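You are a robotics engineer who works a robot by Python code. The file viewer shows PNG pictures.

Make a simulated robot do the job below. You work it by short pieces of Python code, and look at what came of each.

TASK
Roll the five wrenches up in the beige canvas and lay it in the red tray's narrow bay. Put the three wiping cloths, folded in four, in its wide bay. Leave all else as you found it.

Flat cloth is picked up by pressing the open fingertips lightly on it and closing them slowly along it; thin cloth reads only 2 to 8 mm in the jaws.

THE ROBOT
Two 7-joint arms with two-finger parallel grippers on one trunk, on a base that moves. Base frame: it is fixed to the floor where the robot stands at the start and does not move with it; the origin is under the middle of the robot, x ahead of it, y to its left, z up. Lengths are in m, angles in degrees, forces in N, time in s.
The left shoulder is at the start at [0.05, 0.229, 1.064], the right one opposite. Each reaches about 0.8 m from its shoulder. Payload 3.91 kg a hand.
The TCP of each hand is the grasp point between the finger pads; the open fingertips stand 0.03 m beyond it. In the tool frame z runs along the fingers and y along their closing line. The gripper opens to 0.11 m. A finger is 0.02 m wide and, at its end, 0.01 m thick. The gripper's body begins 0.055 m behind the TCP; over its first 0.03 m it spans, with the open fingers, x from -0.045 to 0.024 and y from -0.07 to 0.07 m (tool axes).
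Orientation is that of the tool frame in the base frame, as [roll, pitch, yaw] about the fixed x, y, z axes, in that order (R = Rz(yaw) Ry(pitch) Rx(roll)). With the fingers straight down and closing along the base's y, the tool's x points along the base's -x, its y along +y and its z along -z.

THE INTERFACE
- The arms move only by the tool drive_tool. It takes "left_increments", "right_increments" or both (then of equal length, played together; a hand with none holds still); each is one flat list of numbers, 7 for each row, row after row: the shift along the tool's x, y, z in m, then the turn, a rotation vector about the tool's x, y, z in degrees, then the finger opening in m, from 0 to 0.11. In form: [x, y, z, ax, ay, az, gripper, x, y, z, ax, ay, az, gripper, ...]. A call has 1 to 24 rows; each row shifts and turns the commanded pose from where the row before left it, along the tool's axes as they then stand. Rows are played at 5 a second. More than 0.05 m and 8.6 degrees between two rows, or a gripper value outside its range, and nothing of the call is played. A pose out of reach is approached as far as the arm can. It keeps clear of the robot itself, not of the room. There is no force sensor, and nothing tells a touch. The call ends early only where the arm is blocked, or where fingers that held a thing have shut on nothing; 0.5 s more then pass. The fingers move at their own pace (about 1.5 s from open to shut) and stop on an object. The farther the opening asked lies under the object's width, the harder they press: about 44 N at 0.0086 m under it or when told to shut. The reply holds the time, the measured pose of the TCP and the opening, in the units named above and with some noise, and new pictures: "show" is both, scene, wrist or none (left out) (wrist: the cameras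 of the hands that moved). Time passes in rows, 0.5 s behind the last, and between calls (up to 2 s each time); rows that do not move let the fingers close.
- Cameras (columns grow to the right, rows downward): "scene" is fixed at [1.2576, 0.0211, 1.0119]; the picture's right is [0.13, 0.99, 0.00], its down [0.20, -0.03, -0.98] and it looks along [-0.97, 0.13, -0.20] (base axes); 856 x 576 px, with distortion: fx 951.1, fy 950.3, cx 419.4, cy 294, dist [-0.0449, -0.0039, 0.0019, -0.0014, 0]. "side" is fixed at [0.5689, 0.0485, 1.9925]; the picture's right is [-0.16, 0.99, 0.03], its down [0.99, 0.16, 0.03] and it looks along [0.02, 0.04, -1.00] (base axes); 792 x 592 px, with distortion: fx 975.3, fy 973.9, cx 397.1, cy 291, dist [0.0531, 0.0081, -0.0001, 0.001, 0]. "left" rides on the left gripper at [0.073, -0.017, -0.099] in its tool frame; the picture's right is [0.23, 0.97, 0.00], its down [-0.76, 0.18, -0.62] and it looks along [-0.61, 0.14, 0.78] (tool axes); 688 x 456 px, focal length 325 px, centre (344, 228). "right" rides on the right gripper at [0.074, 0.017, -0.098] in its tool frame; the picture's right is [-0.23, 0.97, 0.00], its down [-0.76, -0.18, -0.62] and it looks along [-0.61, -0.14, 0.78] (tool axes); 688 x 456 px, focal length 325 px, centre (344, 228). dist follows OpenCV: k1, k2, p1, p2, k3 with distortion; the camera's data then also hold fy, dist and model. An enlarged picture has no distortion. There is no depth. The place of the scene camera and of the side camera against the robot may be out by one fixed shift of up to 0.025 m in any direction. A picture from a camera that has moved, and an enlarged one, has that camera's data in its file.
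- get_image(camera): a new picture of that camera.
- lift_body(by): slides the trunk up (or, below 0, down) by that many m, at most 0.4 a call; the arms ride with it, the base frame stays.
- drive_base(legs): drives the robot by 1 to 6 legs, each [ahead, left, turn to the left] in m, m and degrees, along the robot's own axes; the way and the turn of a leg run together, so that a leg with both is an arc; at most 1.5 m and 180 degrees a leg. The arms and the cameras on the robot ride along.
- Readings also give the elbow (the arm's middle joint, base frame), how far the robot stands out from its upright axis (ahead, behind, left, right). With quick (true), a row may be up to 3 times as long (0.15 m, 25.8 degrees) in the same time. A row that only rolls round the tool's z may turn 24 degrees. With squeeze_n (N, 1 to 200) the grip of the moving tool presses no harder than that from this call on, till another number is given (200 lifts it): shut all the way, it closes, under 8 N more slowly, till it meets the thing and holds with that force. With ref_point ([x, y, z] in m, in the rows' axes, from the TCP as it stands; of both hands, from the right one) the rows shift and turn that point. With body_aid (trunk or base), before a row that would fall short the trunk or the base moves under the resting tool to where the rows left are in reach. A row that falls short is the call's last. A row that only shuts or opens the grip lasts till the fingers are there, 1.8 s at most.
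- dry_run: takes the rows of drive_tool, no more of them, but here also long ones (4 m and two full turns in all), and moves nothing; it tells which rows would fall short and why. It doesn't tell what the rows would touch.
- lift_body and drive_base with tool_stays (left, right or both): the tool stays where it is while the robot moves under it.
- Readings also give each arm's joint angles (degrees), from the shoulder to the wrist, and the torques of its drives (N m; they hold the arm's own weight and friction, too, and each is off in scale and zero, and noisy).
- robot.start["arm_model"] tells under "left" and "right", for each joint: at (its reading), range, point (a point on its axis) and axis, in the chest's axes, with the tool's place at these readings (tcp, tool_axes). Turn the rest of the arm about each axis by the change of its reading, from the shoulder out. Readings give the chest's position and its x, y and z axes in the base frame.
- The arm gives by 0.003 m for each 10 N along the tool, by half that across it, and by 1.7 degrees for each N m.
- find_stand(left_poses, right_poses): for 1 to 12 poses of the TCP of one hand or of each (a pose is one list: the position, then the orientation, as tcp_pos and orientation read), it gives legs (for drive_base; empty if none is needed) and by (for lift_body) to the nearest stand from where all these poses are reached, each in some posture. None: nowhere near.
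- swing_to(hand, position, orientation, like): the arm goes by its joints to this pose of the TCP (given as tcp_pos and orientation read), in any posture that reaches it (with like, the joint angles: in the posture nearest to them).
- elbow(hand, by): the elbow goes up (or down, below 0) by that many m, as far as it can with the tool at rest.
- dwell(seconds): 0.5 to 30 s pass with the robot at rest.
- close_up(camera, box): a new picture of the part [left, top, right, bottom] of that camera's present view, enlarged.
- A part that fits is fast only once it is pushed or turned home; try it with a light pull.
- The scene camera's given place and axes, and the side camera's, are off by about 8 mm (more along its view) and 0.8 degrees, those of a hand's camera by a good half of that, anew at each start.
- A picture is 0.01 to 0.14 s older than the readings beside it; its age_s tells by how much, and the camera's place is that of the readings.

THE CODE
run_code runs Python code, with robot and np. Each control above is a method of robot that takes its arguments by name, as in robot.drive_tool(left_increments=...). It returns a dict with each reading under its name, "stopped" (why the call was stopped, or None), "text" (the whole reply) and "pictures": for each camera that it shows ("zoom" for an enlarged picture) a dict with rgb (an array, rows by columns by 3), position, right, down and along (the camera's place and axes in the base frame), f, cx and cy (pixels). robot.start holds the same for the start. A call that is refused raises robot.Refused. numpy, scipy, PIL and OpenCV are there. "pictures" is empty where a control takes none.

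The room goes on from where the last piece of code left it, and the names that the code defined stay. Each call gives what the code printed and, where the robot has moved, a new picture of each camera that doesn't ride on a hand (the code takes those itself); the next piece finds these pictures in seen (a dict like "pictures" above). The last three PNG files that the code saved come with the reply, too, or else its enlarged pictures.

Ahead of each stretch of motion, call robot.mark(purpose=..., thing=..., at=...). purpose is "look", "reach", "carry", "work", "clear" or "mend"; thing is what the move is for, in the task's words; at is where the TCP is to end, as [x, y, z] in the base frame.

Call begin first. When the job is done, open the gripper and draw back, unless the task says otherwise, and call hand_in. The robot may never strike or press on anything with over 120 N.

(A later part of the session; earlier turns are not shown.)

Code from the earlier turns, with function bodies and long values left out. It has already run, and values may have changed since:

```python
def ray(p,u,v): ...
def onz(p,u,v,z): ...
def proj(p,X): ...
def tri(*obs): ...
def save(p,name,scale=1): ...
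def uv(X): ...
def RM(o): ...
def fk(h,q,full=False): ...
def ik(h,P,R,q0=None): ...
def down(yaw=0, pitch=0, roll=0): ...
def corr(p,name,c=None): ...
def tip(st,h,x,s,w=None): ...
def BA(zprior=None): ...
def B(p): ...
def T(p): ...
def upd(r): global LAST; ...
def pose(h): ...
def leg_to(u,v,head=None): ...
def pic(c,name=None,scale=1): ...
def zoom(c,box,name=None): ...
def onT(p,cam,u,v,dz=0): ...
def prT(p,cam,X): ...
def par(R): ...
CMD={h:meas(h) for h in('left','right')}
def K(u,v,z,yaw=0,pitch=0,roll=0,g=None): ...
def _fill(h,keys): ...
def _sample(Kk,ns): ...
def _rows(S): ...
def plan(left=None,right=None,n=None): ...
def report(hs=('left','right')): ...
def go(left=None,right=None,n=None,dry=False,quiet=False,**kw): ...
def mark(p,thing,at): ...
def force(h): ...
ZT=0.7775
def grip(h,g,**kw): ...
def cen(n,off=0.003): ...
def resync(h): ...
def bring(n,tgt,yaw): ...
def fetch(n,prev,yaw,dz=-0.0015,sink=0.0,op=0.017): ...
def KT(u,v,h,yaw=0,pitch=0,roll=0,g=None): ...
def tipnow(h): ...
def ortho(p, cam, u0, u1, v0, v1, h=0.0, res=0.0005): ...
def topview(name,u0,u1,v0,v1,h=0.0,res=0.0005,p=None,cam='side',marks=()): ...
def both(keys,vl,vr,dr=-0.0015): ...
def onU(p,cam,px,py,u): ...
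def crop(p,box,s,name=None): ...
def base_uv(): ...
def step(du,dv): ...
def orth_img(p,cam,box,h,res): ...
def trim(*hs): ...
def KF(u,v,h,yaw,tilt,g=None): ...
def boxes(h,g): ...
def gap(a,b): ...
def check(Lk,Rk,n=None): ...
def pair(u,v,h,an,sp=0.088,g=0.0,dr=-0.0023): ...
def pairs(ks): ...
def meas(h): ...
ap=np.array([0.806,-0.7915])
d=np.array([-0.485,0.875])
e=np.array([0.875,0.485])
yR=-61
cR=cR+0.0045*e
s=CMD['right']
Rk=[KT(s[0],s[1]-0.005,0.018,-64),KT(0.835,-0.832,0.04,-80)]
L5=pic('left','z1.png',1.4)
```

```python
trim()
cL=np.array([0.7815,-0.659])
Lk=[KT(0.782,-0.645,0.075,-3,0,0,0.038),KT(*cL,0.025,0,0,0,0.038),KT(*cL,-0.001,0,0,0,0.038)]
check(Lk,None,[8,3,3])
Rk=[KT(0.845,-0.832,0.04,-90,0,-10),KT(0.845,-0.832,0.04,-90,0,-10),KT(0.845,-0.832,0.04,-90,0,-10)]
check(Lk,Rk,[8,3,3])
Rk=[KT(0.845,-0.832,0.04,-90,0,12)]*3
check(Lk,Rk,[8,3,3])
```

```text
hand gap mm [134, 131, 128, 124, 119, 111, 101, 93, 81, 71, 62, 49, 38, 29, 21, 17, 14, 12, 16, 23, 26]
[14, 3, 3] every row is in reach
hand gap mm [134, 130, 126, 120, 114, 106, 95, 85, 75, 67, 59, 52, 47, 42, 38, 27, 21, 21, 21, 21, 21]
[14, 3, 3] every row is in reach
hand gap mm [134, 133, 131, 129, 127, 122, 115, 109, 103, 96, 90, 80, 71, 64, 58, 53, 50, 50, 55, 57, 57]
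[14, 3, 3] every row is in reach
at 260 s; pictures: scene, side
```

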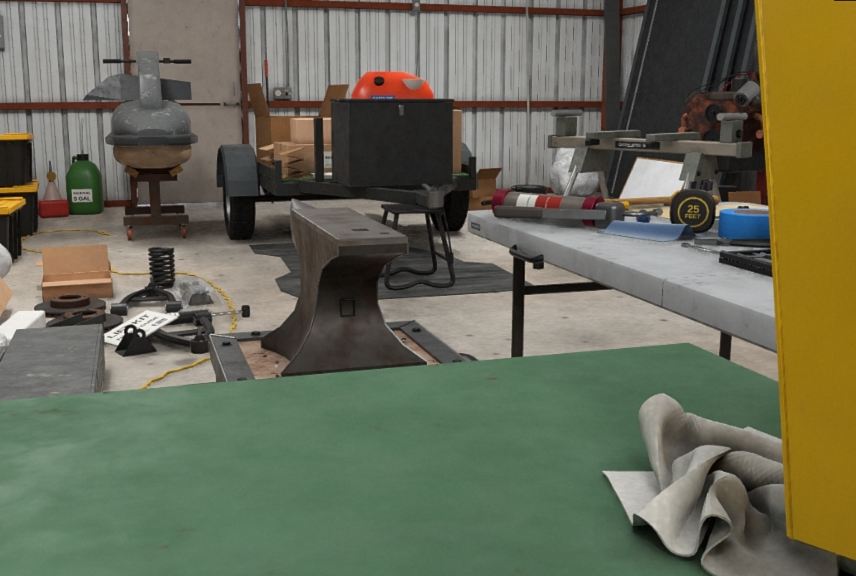

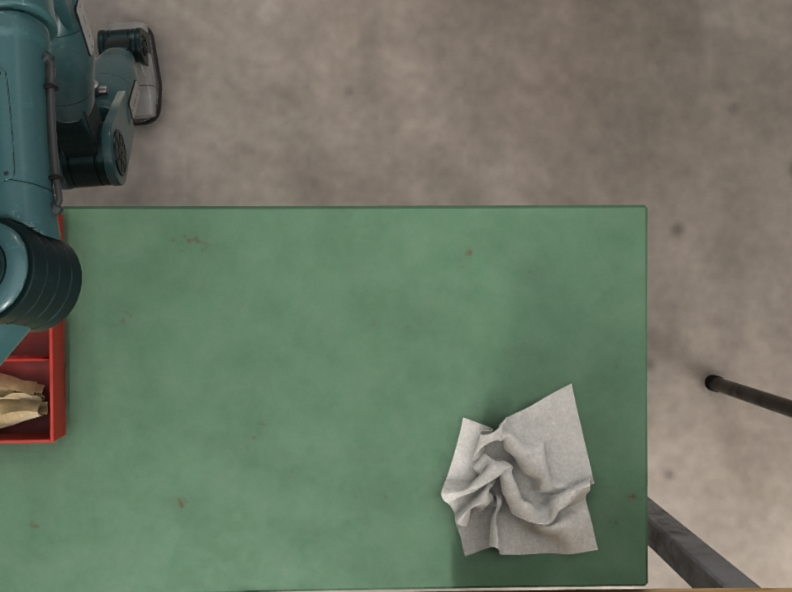

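```python
tp=tipnow('right'); Rk=[KT(tp[0],tp[1],tp[2],-86,0,12)]*3
check(Lk,Rk,[8,3,3])
mark('reach',"the purple wiping cloth's corner",Lk[-1])
go(Lk,Rk,n=[8,3,3])
L5=zoom('left',[200,60,500,260],'z1.png'); R5=pic('right','z2.png')
```

```text
hand gap mm [134, 132, 131, 129, 126, 120, 113, 106, 99, 92, 81, 70, 61, 54, 48, 43, 38, 40, 45, 52, 53]
[14, 3, 3] every row is in reach
rows [14, 3, 3] t 264.1 wall 13.8 chest z 1.0645
  left: meas [ 0.7814 -0.6588  0.8107] [0.  0.2 0. ] 0.0371 | err mm [-0.1  0.2  1.7] deg [0.  0.2 0. ] q [  93  -12 -119   39  116  -74   46]
  right: meas [ 0.835  -0.8381  0.8504] [-86.    0.4  11.7] 0.0024 | err mm [-0.7  0.7  0.1] deg [-0.   0.4 -0.3] q [  98   27 -117   51  -58   73  -77]
at 264 s; pictures: scene, side, z1.png, z2.png
```

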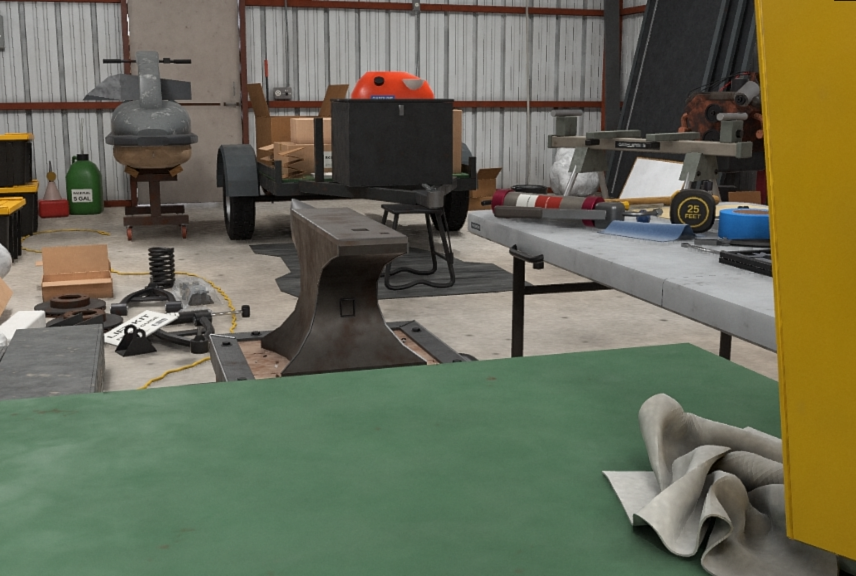

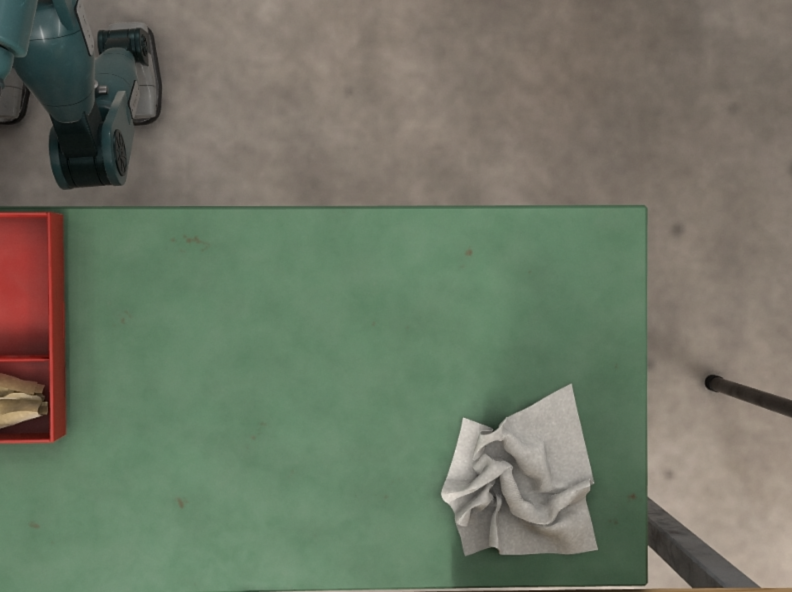

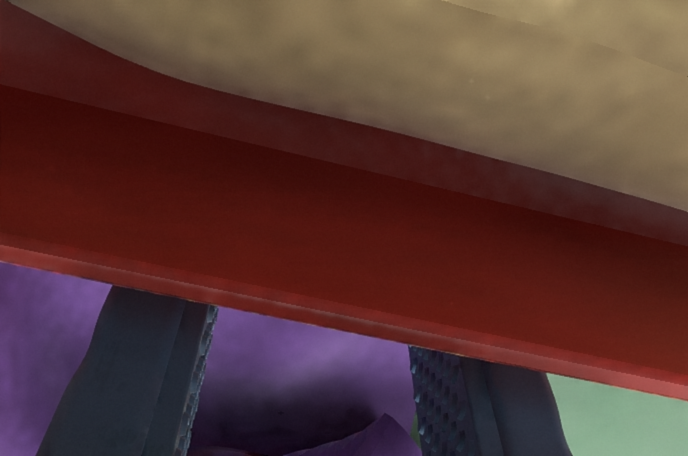

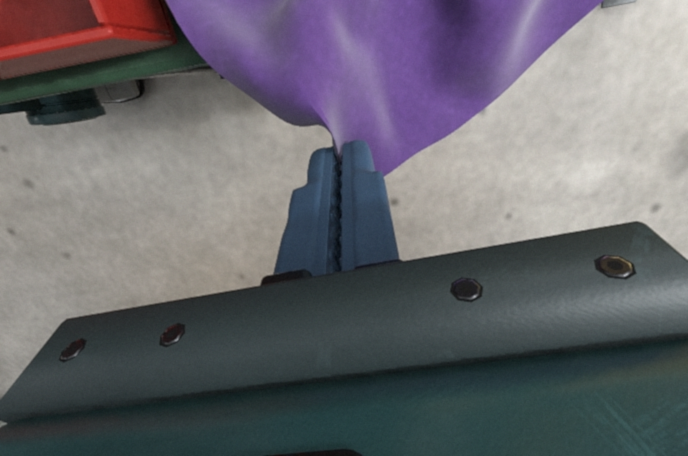

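```python
report()
pl=pic('left','l.png',1.5)
pr=pic('right','r.png',1.5)
ps=pic('scene','s.png',1.2)
```

```text
  left: meas [ 0.7814 -0.6588  0.8107] [0.  0.2 0. ] 0.0371 | err mm [-0.1  0.2  1.7] deg [0.  0.2 0. ] q [  93  -12 -119   39  116  -74   46]
  right: meas [ 0.835  -0.8381  0.8504] [-86.    0.4  11.7] 0.0024 | err mm [-0.7  0.7  0.1] deg [-0.   0.4 -0.3] q [  98   27 -117   51  -58   73  -77]
at 264 s; pictures: l.png, r.png, s.png
```

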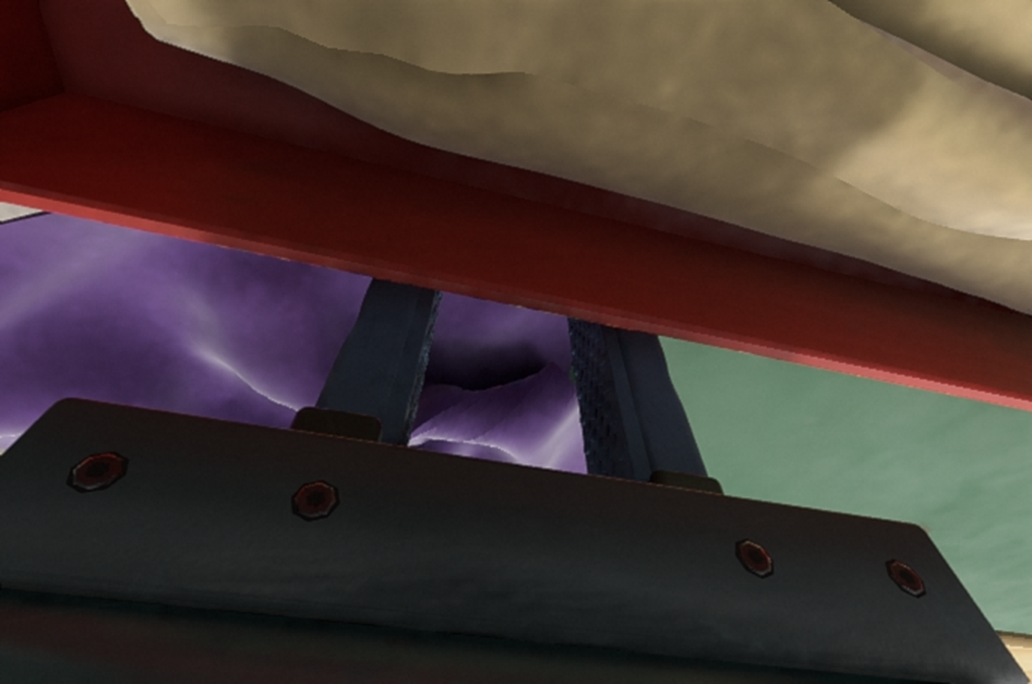

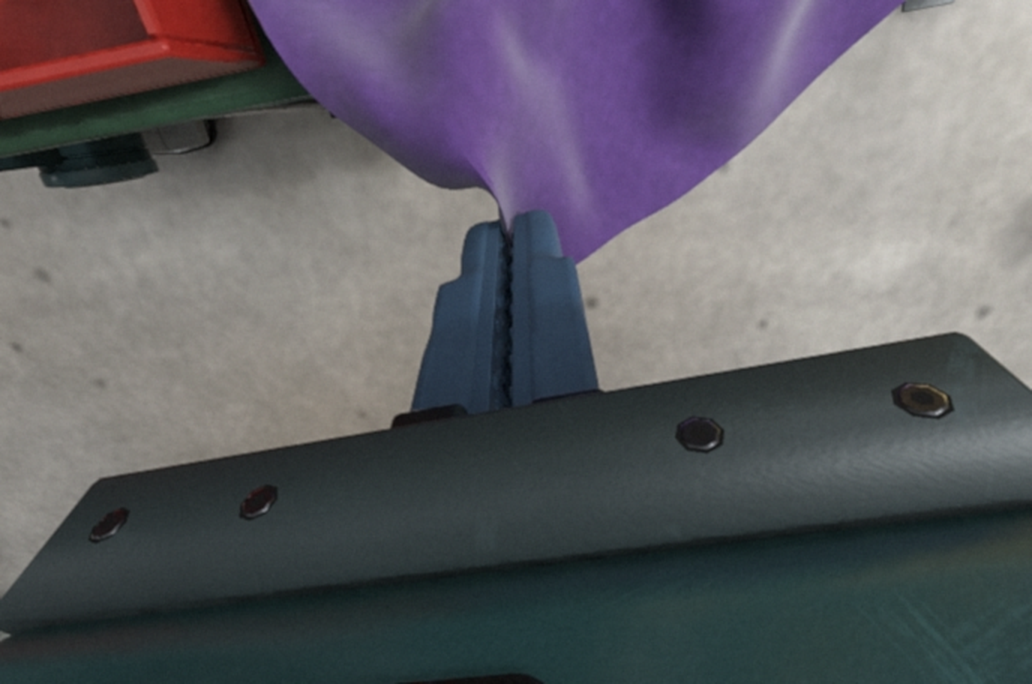

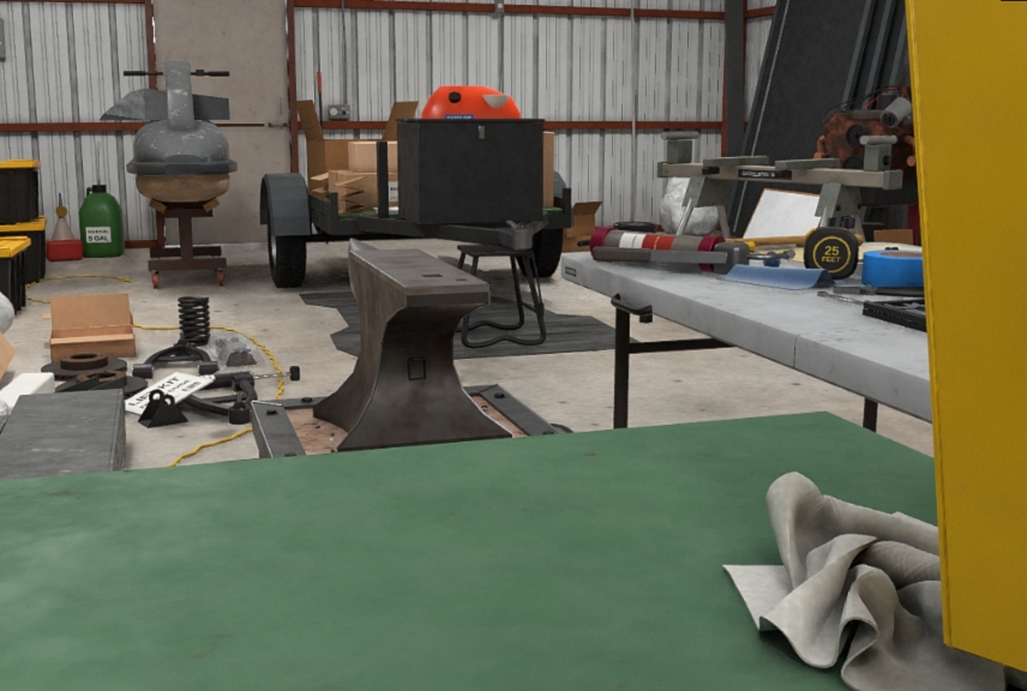

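```python
k=KT(0.7815,-0.659-0.008,-0.001,0,0,0,0.0)
mark('reach','purple wiping cloth',k)
go(left=[k],n=[7])
pl=pic('left','l.png',1.5)
pr=pic('right','r.png',1.5)
```

```text
rows [7] t 266.7 wall 15.1 chest z 1.0645
  left: meas [ 0.7823 -0.6666  0.811 ] [0.  0.2 0. ] 0.0024 | err mm [0.8 0.4 2. ] deg [0.  0.2 0. ] q [  92  -14 -118   36  116  -75   46]
at 267 s; pictures: scene, side, l.png, r.png
```

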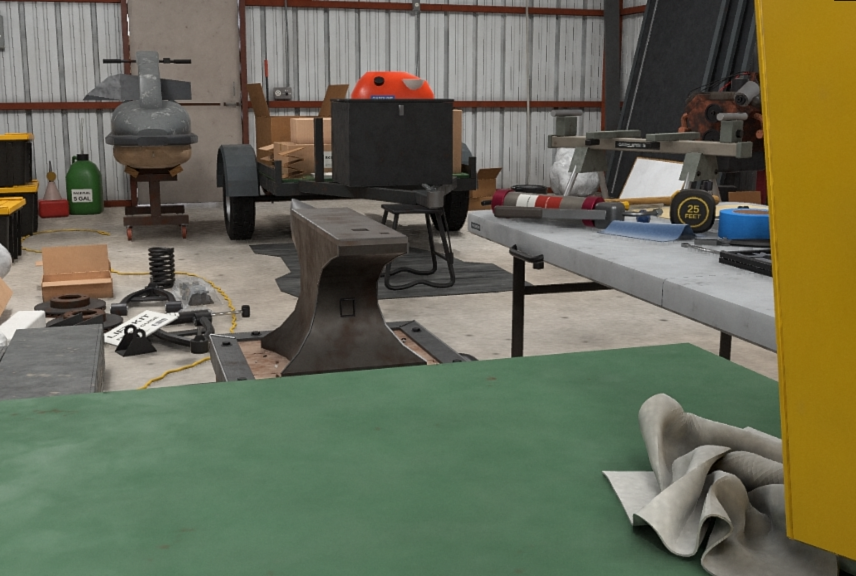

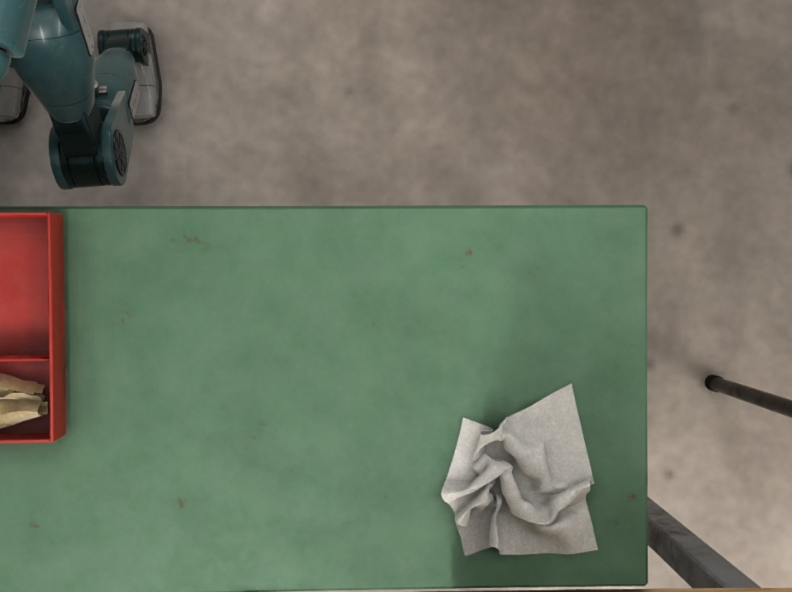

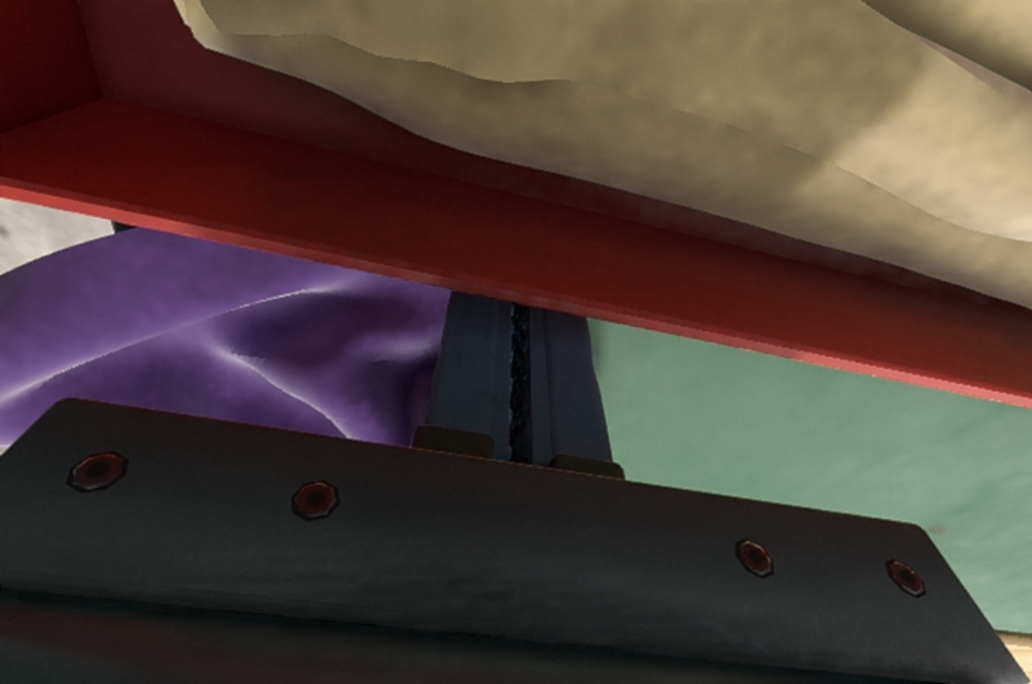

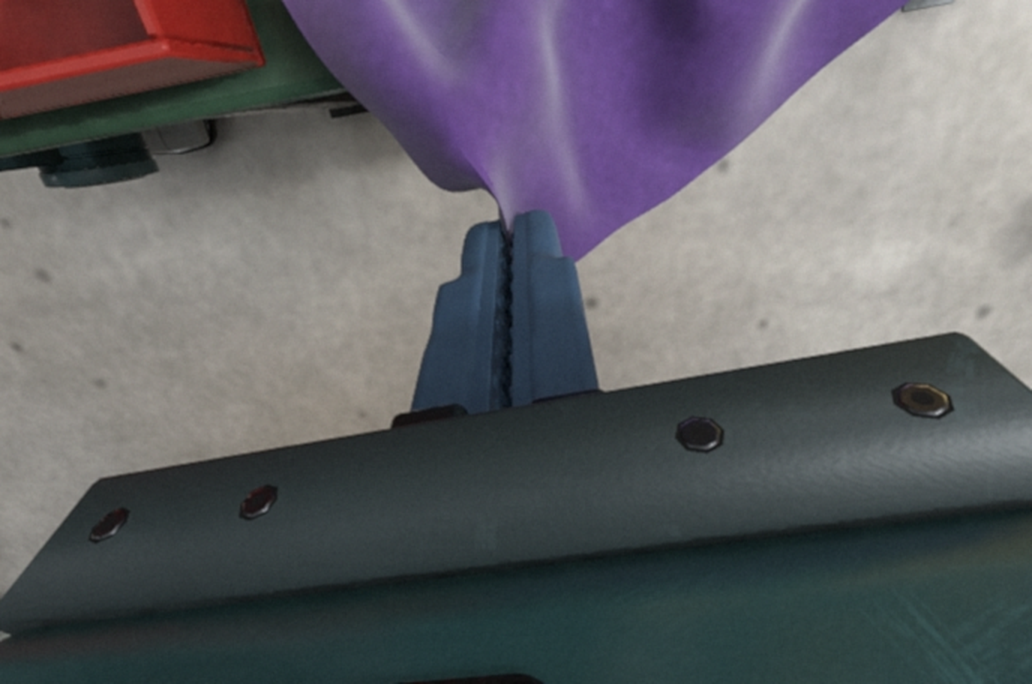

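```python
print(CMD, tipnow('left'), tipnow('right'))
Lk=[KT(0.797,-0.662,0.07,0,6,-2),KT(0.815,-0.652,0.25,0,20,-4)]
Rk=[KT(0.826,-0.833,0.085,-87,6,12),KT(0.815,-0.828,0.25,-90,20,12)]
check(Lk,Rk,[4,7])
```

```text
{'left': array([ 0.7815, -0.667 ,  0.809 ,  0.    ,  0.    ,  0.    ,  0.    ]), 'right': array([  0.8357,  -0.8388,   0.8503, -86.    ,   0.    ,  12.    ,   0.    ])} [ 0.7824 -0.6666  0.001 ] [ 0.8352 -0.8321  0.041 ]
hand gap mm [45, 47, 40, 34, 31, 32, 33, 34, 36, 37, 38, 39]
[4, 7] every row is in reach
at 267 s; pictures: scene, side
```

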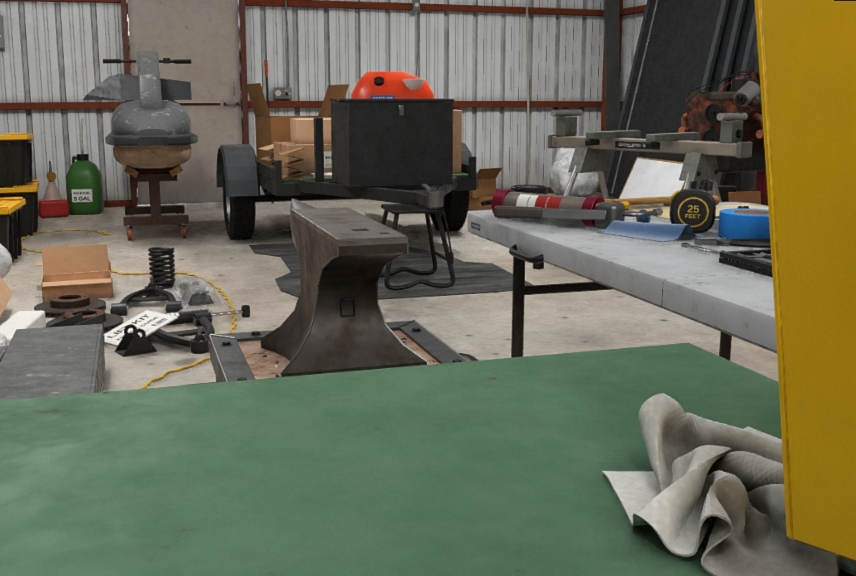

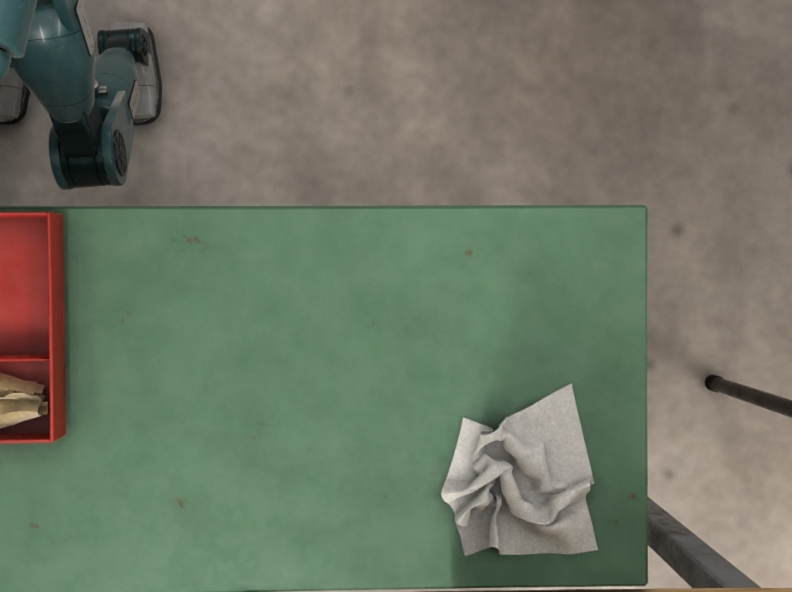

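```python
mark('carry','purple wiping cloth',Lk[-1])
go(Lk,Rk,n=[4,7])
pl=pic('left','l.png',1.5)
pr=pic('right','r.png',1.5)
```

```text
rows [4, 7] t 269.5 wall 12.6 chest z 1.0643
  left: meas [ 0.8037 -0.6491  1.0582] [-0.3 20.2 -4.2] 0.0024 | err mm [-1.   0.8  0.1] deg [-0.3  0.2 -0.2] q [ 120   -3 -111   53  114  -76   52]
  right: meas [ 0.8036 -0.8332  1.0571] [-89.6  20.   12.1] 0.0024 | err mm [-1.4  1.  -0.5] deg [0.4 0.  0.1] q [ 126   39 -117   77  -63   70  -60]
at 270 s; pictures: scene, side, l.png, r.png
```

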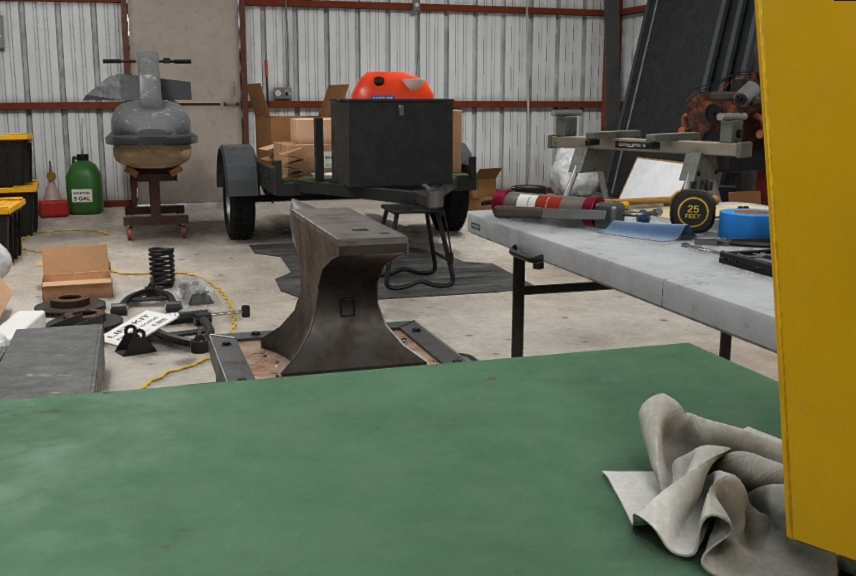

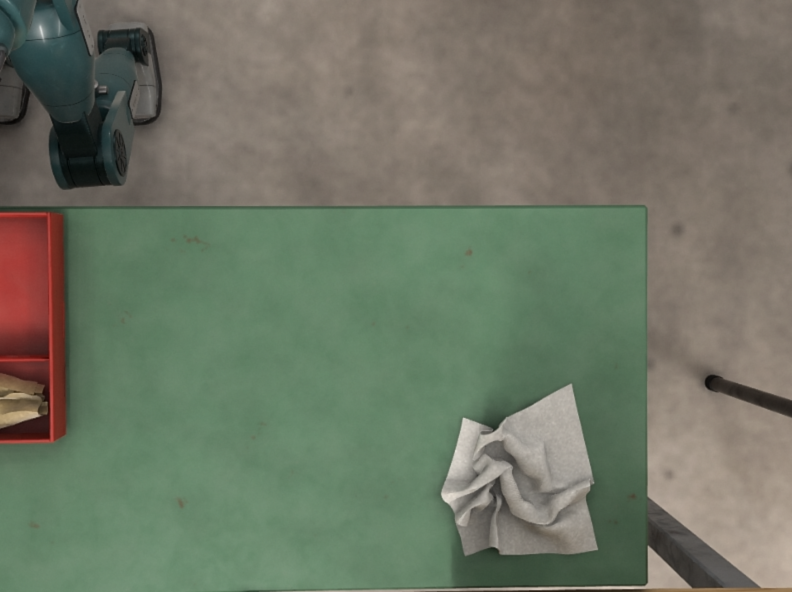

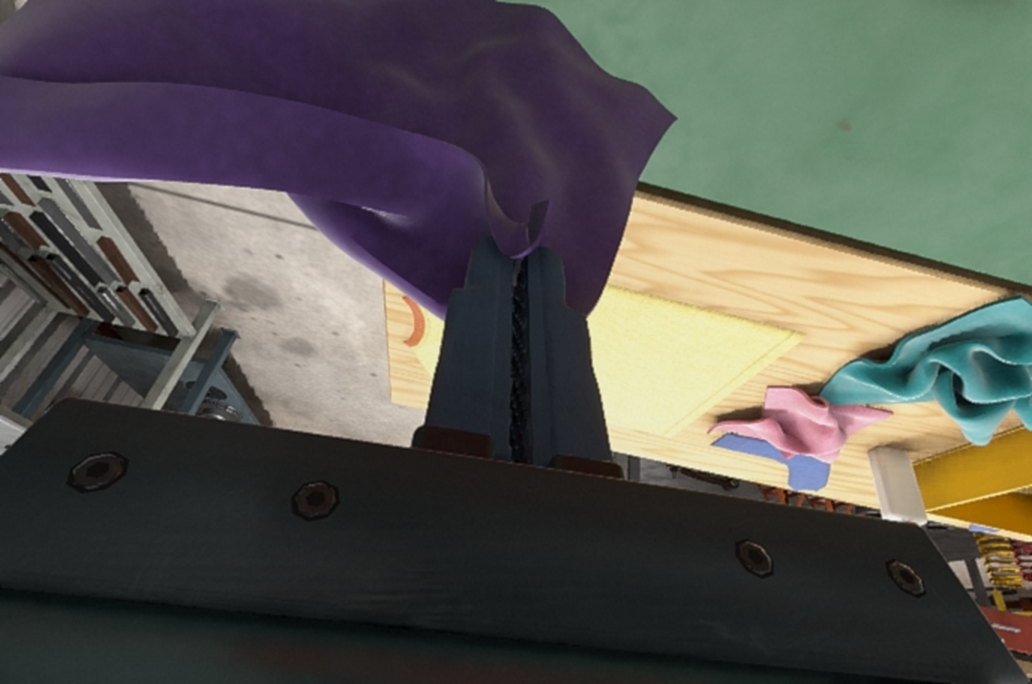

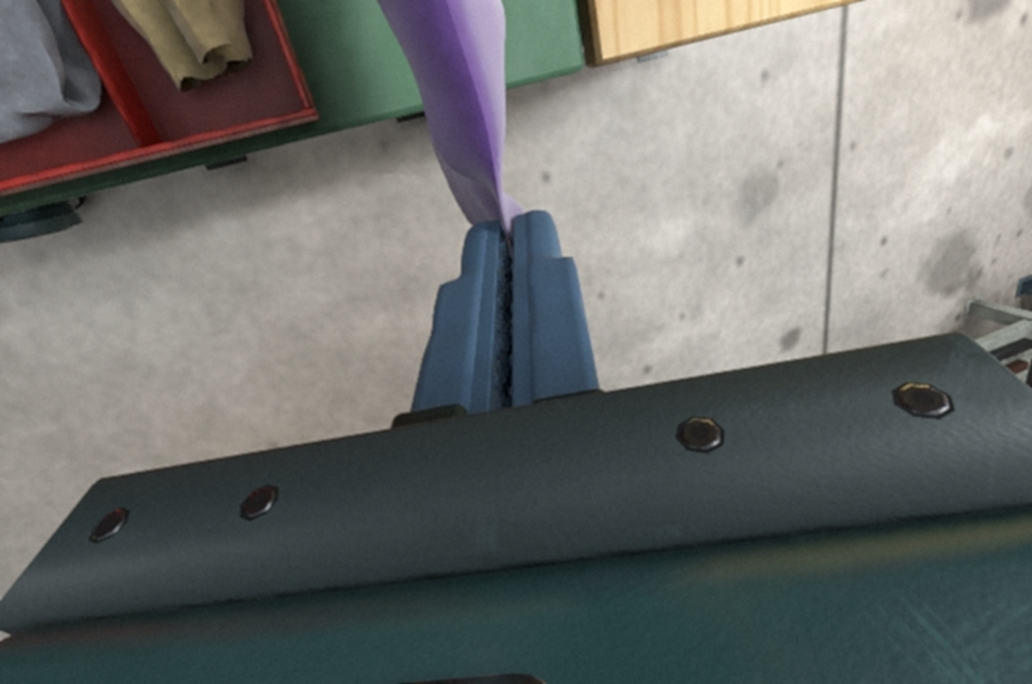

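```python
mark('carry','purple wiping cloth',KT(0.815,-0.296,0.25,0,20,-4))
step(0.0,0.356)
ps=pic('scene','s.png',1.2)
pl=pic('left','l.png',1.5)
print(tipnow('left'),tipnow('right'))
```

```text
base (array([ 0.2177, -0.2514]), np.float64(9.473625008374755)) None [0.62, 0.3, 0.3, 0.48]
  left: meas [ 0.8034 -0.293   1.0579] [-0.2 20.2 -4.3] 0.0024 | err mm [-1.   0.8  0.1] deg [-0.3  0.2 -0.2] q [ 120   -3 -111   53  114  -76   52]
  right: meas [ 0.8033 -0.4772  1.0573] [-89.6  20.   12. ] 0.0024 | err mm [-1.4  1.  -0.5] deg [0.4 0.  0.1] q [ 126   39 -117   77  -63   70  -60]
[ 0.8137 -0.2952  0.2498] [ 0.8134 -0.4709  0.2497]
at 274 s; pictures: scene, side, s.png, l.png
```

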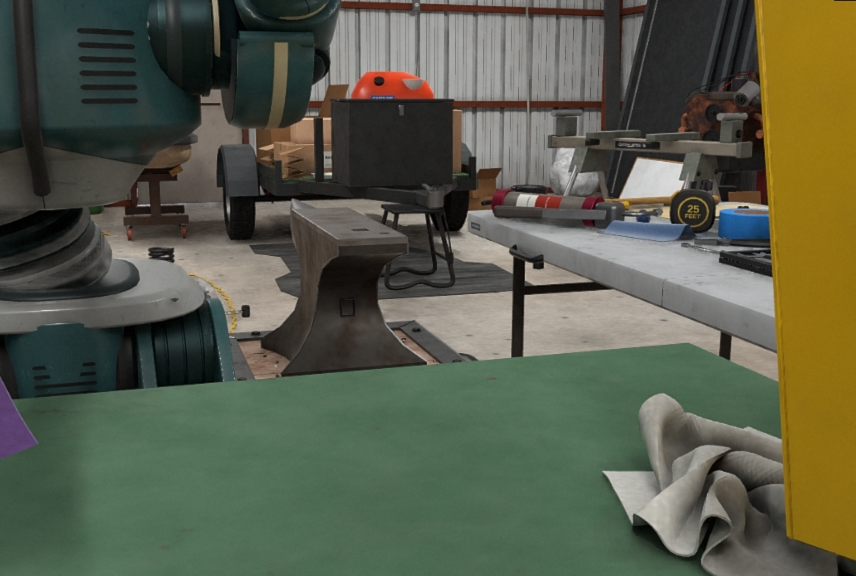

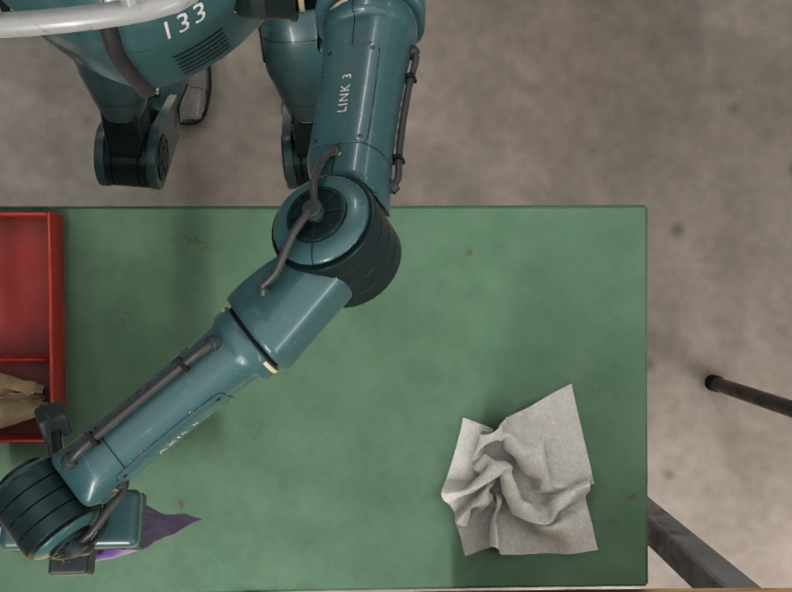

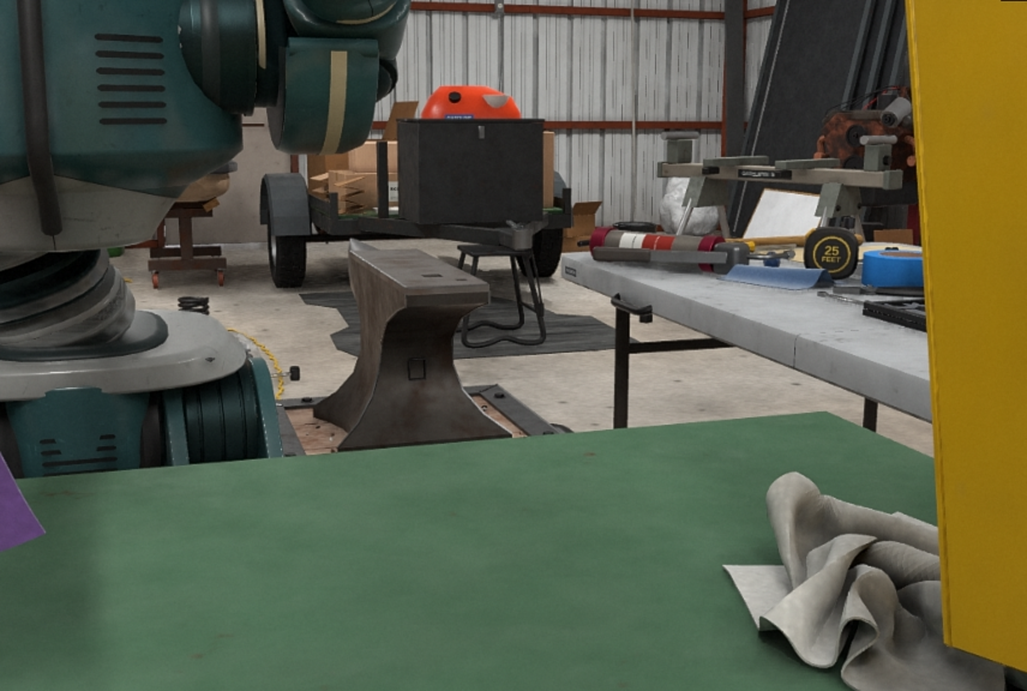

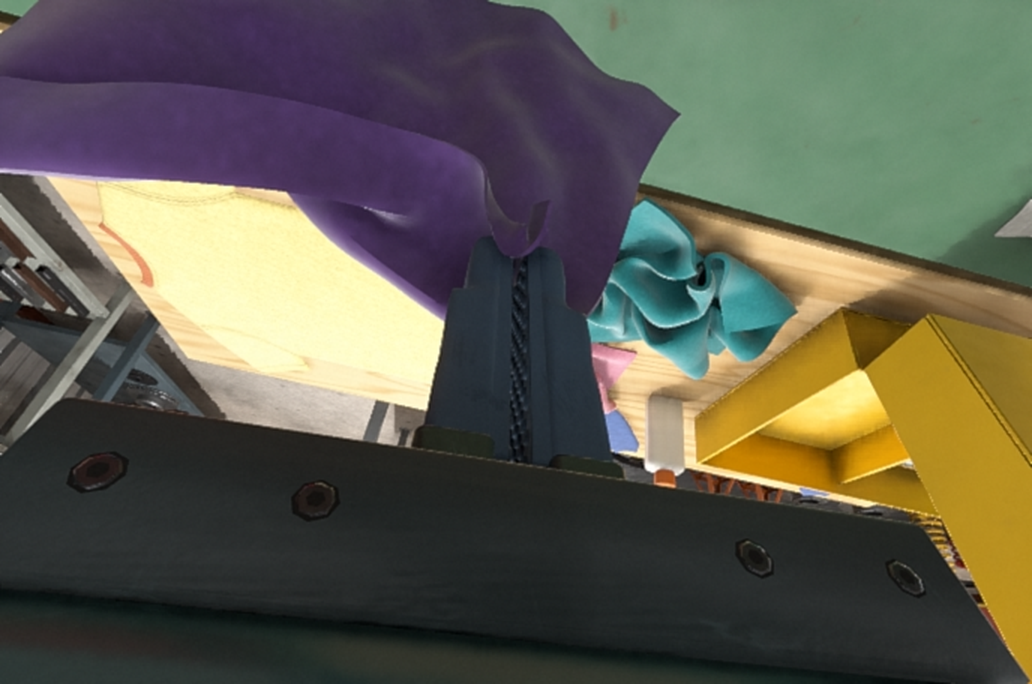

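```python
pd=pic('side')
print(tri((corr(ps,'scene'),38,443),(corr(pd,'side'),201,519)))
Lk=[KT(0.77,-0.15,0.25,0,18,-4),KT(0.525,-0.10,0.243,0,5,-4)]
Rk=[KT(0.77,-0.327,0.25,-90,18,12),KT(0.525,-0.279,0.243,-90,5,12)]
check(Lk,Rk,[6,9])
```

```text
(array([ 0.8731, -0.0801,  0.8666]), [0.0013, 0.0013])
hand gap mm [39, 39, 39, 39, 39, 39, 40, 40, 40, 40, 41, 41, 41, 41, 42, 42]
[6, 9] every row is in reach
at 275 s; pictures: scene, side
```

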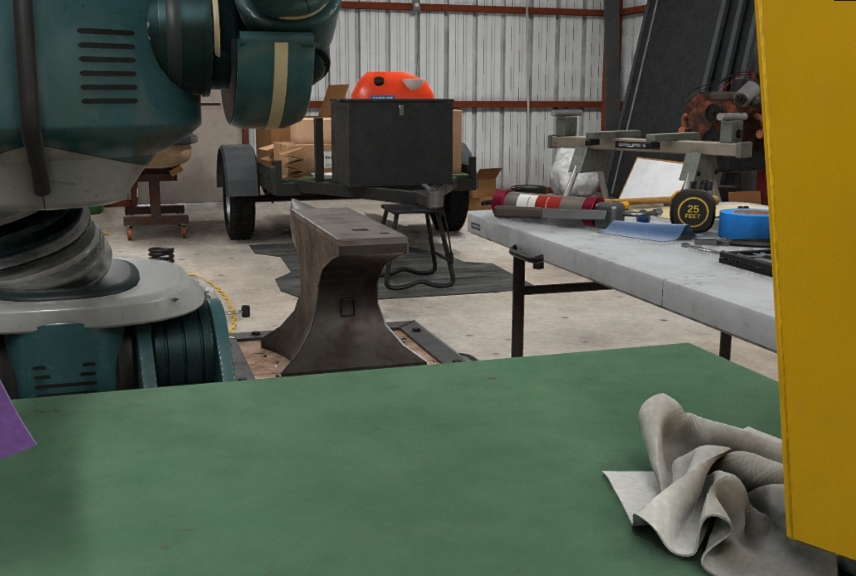

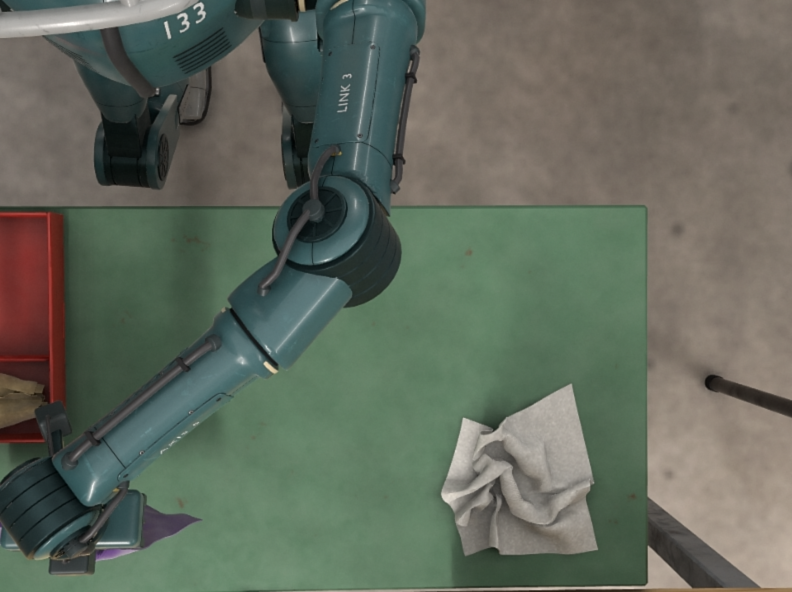

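```python
mark('carry','purple wiping cloth',Lk[-1])
go(Lk,Rk,n=[6,9])
ps=pic('scene')
z=zoom('scene',[0,100,420,440],'z.png')
pl=pic('left','l.png',1.5)
pr=pic('right','r.png',1.5)
```

```text
rows [6, 9] t 278.4 wall 11.9 chest z 1.0647
  left: meas [ 0.5219 -0.0962  1.0524] [-0.1  5.2 -4.3] 0.0024 | err mm [-0.5  1.8 -0.4] deg [-0.1  0.2 -0.3] q [ 143   49 -109  128  127  -83   73]
  right: meas [ 0.5189 -0.2868  1.0512] [-89.4   5.3  12.2] 0.0024 | err mm [-3.5 -1.6 -1. ] deg [0.6 0.3 0.2] q [ 142   30 -106  122  -49   66   -9]
at 280 s; pictures: scene, side, z.png, l.png, r.png
```

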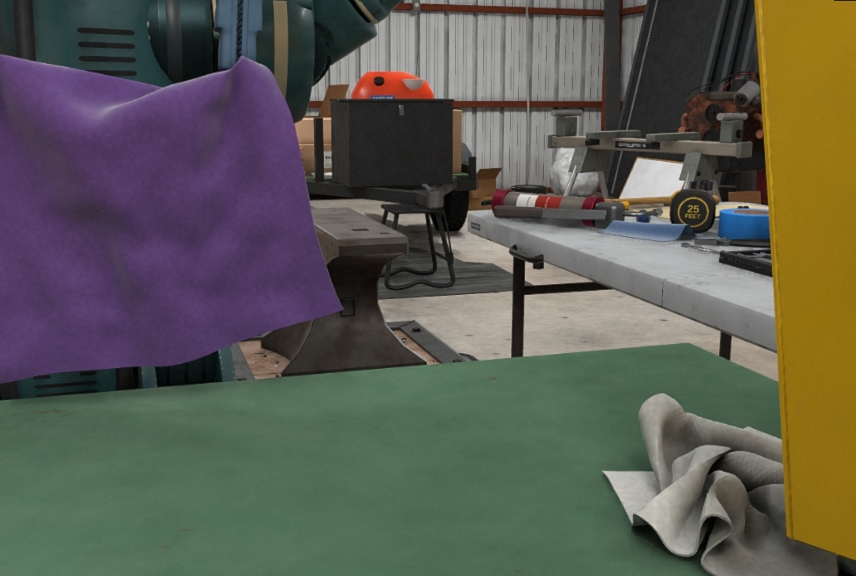

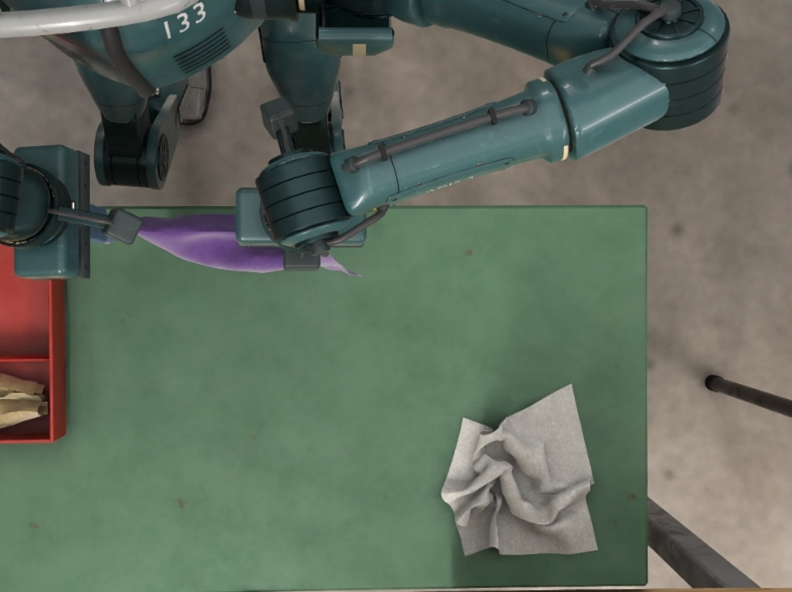

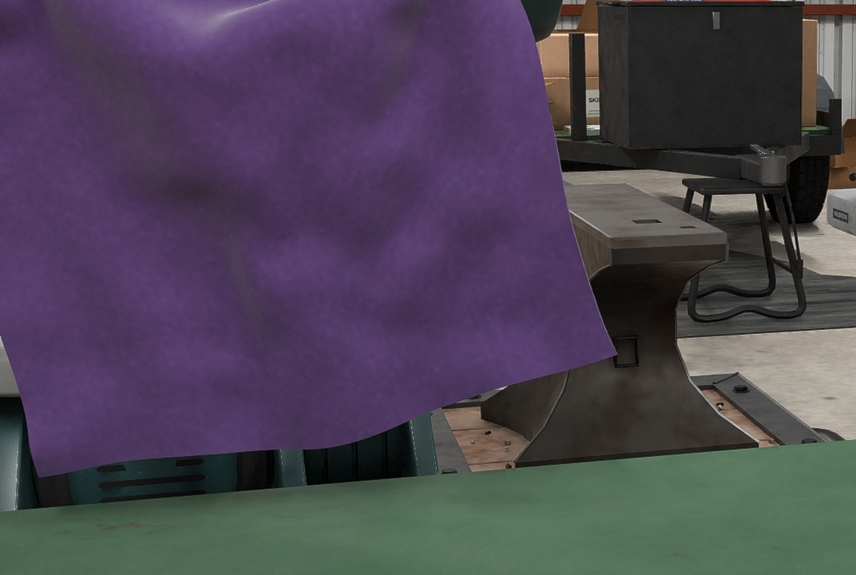

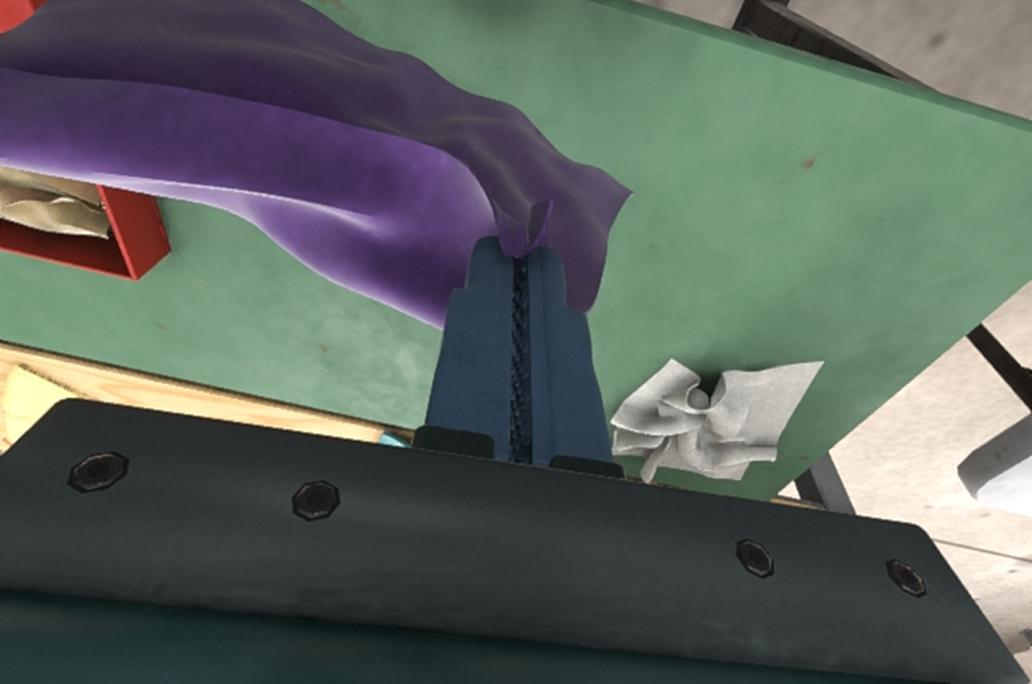

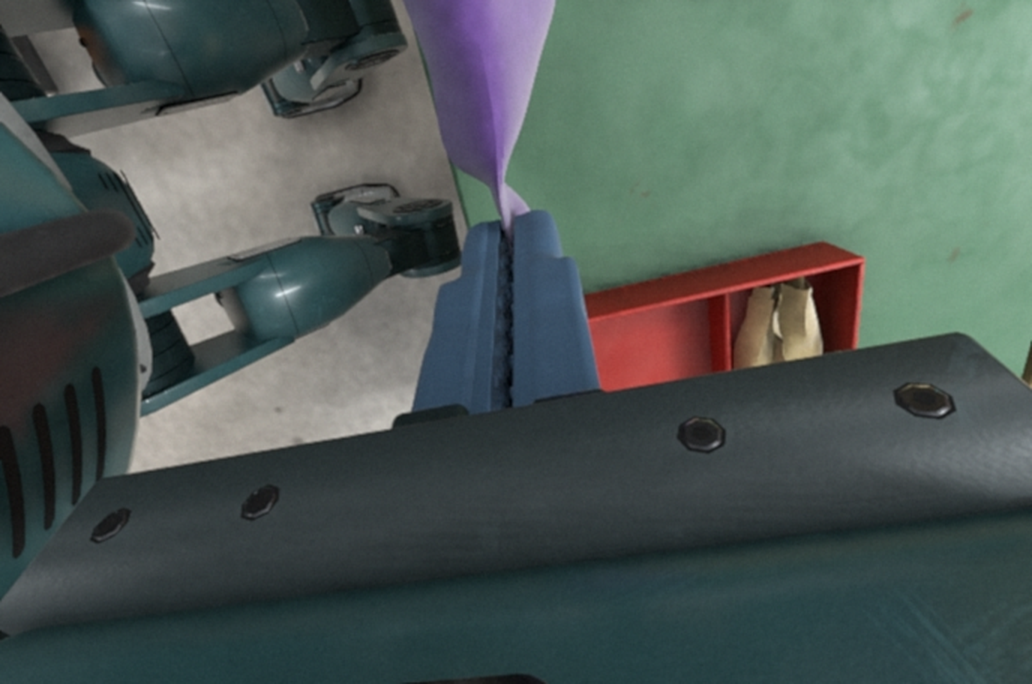

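```python
pd=pic('side')
def TT(x): return T(x)-[0,0,ZT]
z2=zoom('scene',[0,0,420,420],'z.png')
X,e=tri((corr(ps,'scene'),343,310),(corr(pd,'side'),361,275)); print('BL',TT(X),e)
X,e=tri((corr(ps,'scene'),343,310),(corr(pl,'left'),633/1.5,192/1.5)); print('BL',TT(X),e)
for u in (0.51,0.525,0.54):
    print('BR',onU(z,'scene',38,476,u),'mid',onU(z,'scene',330,447,u))
print('top L',onU(ps,'scene',243,57,0.53),'shoulder',onU(ps,'scene',275,75,0.55),'sag',onU(ps,'scene',105,113,0.55))
print(tipnow('left'),tipnow('right'))
z3=zoom('side',[60,160,400,330],'z3.png')
```

```text
BL [ 0.5699 -0.0349  0.0723] [0.0029, 0.0029]
BL [ 0.566  -0.0306  0.0715] [0.0005, 0.0005]
BR [ 0.51   -0.2782  0.021 ] mid [ 0.51   -0.1544  0.0241]
BR [ 0.525  -0.2761  0.0252] mid [ 0.525  -0.1549  0.0283]
BR [ 0.54   -0.2741  0.0294] mid [ 0.54   -0.1554  0.0324]
top L [ 0.53   -0.0944  0.2546] shoulder [ 0.55   -0.0747  0.2415] sag [ 0.55   -0.1914  0.2156]
[ 0.5246 -0.0984  0.2426] [ 0.5216 -0.2805  0.242 ]
at 281 s; pictures: z.png, z3.png
```

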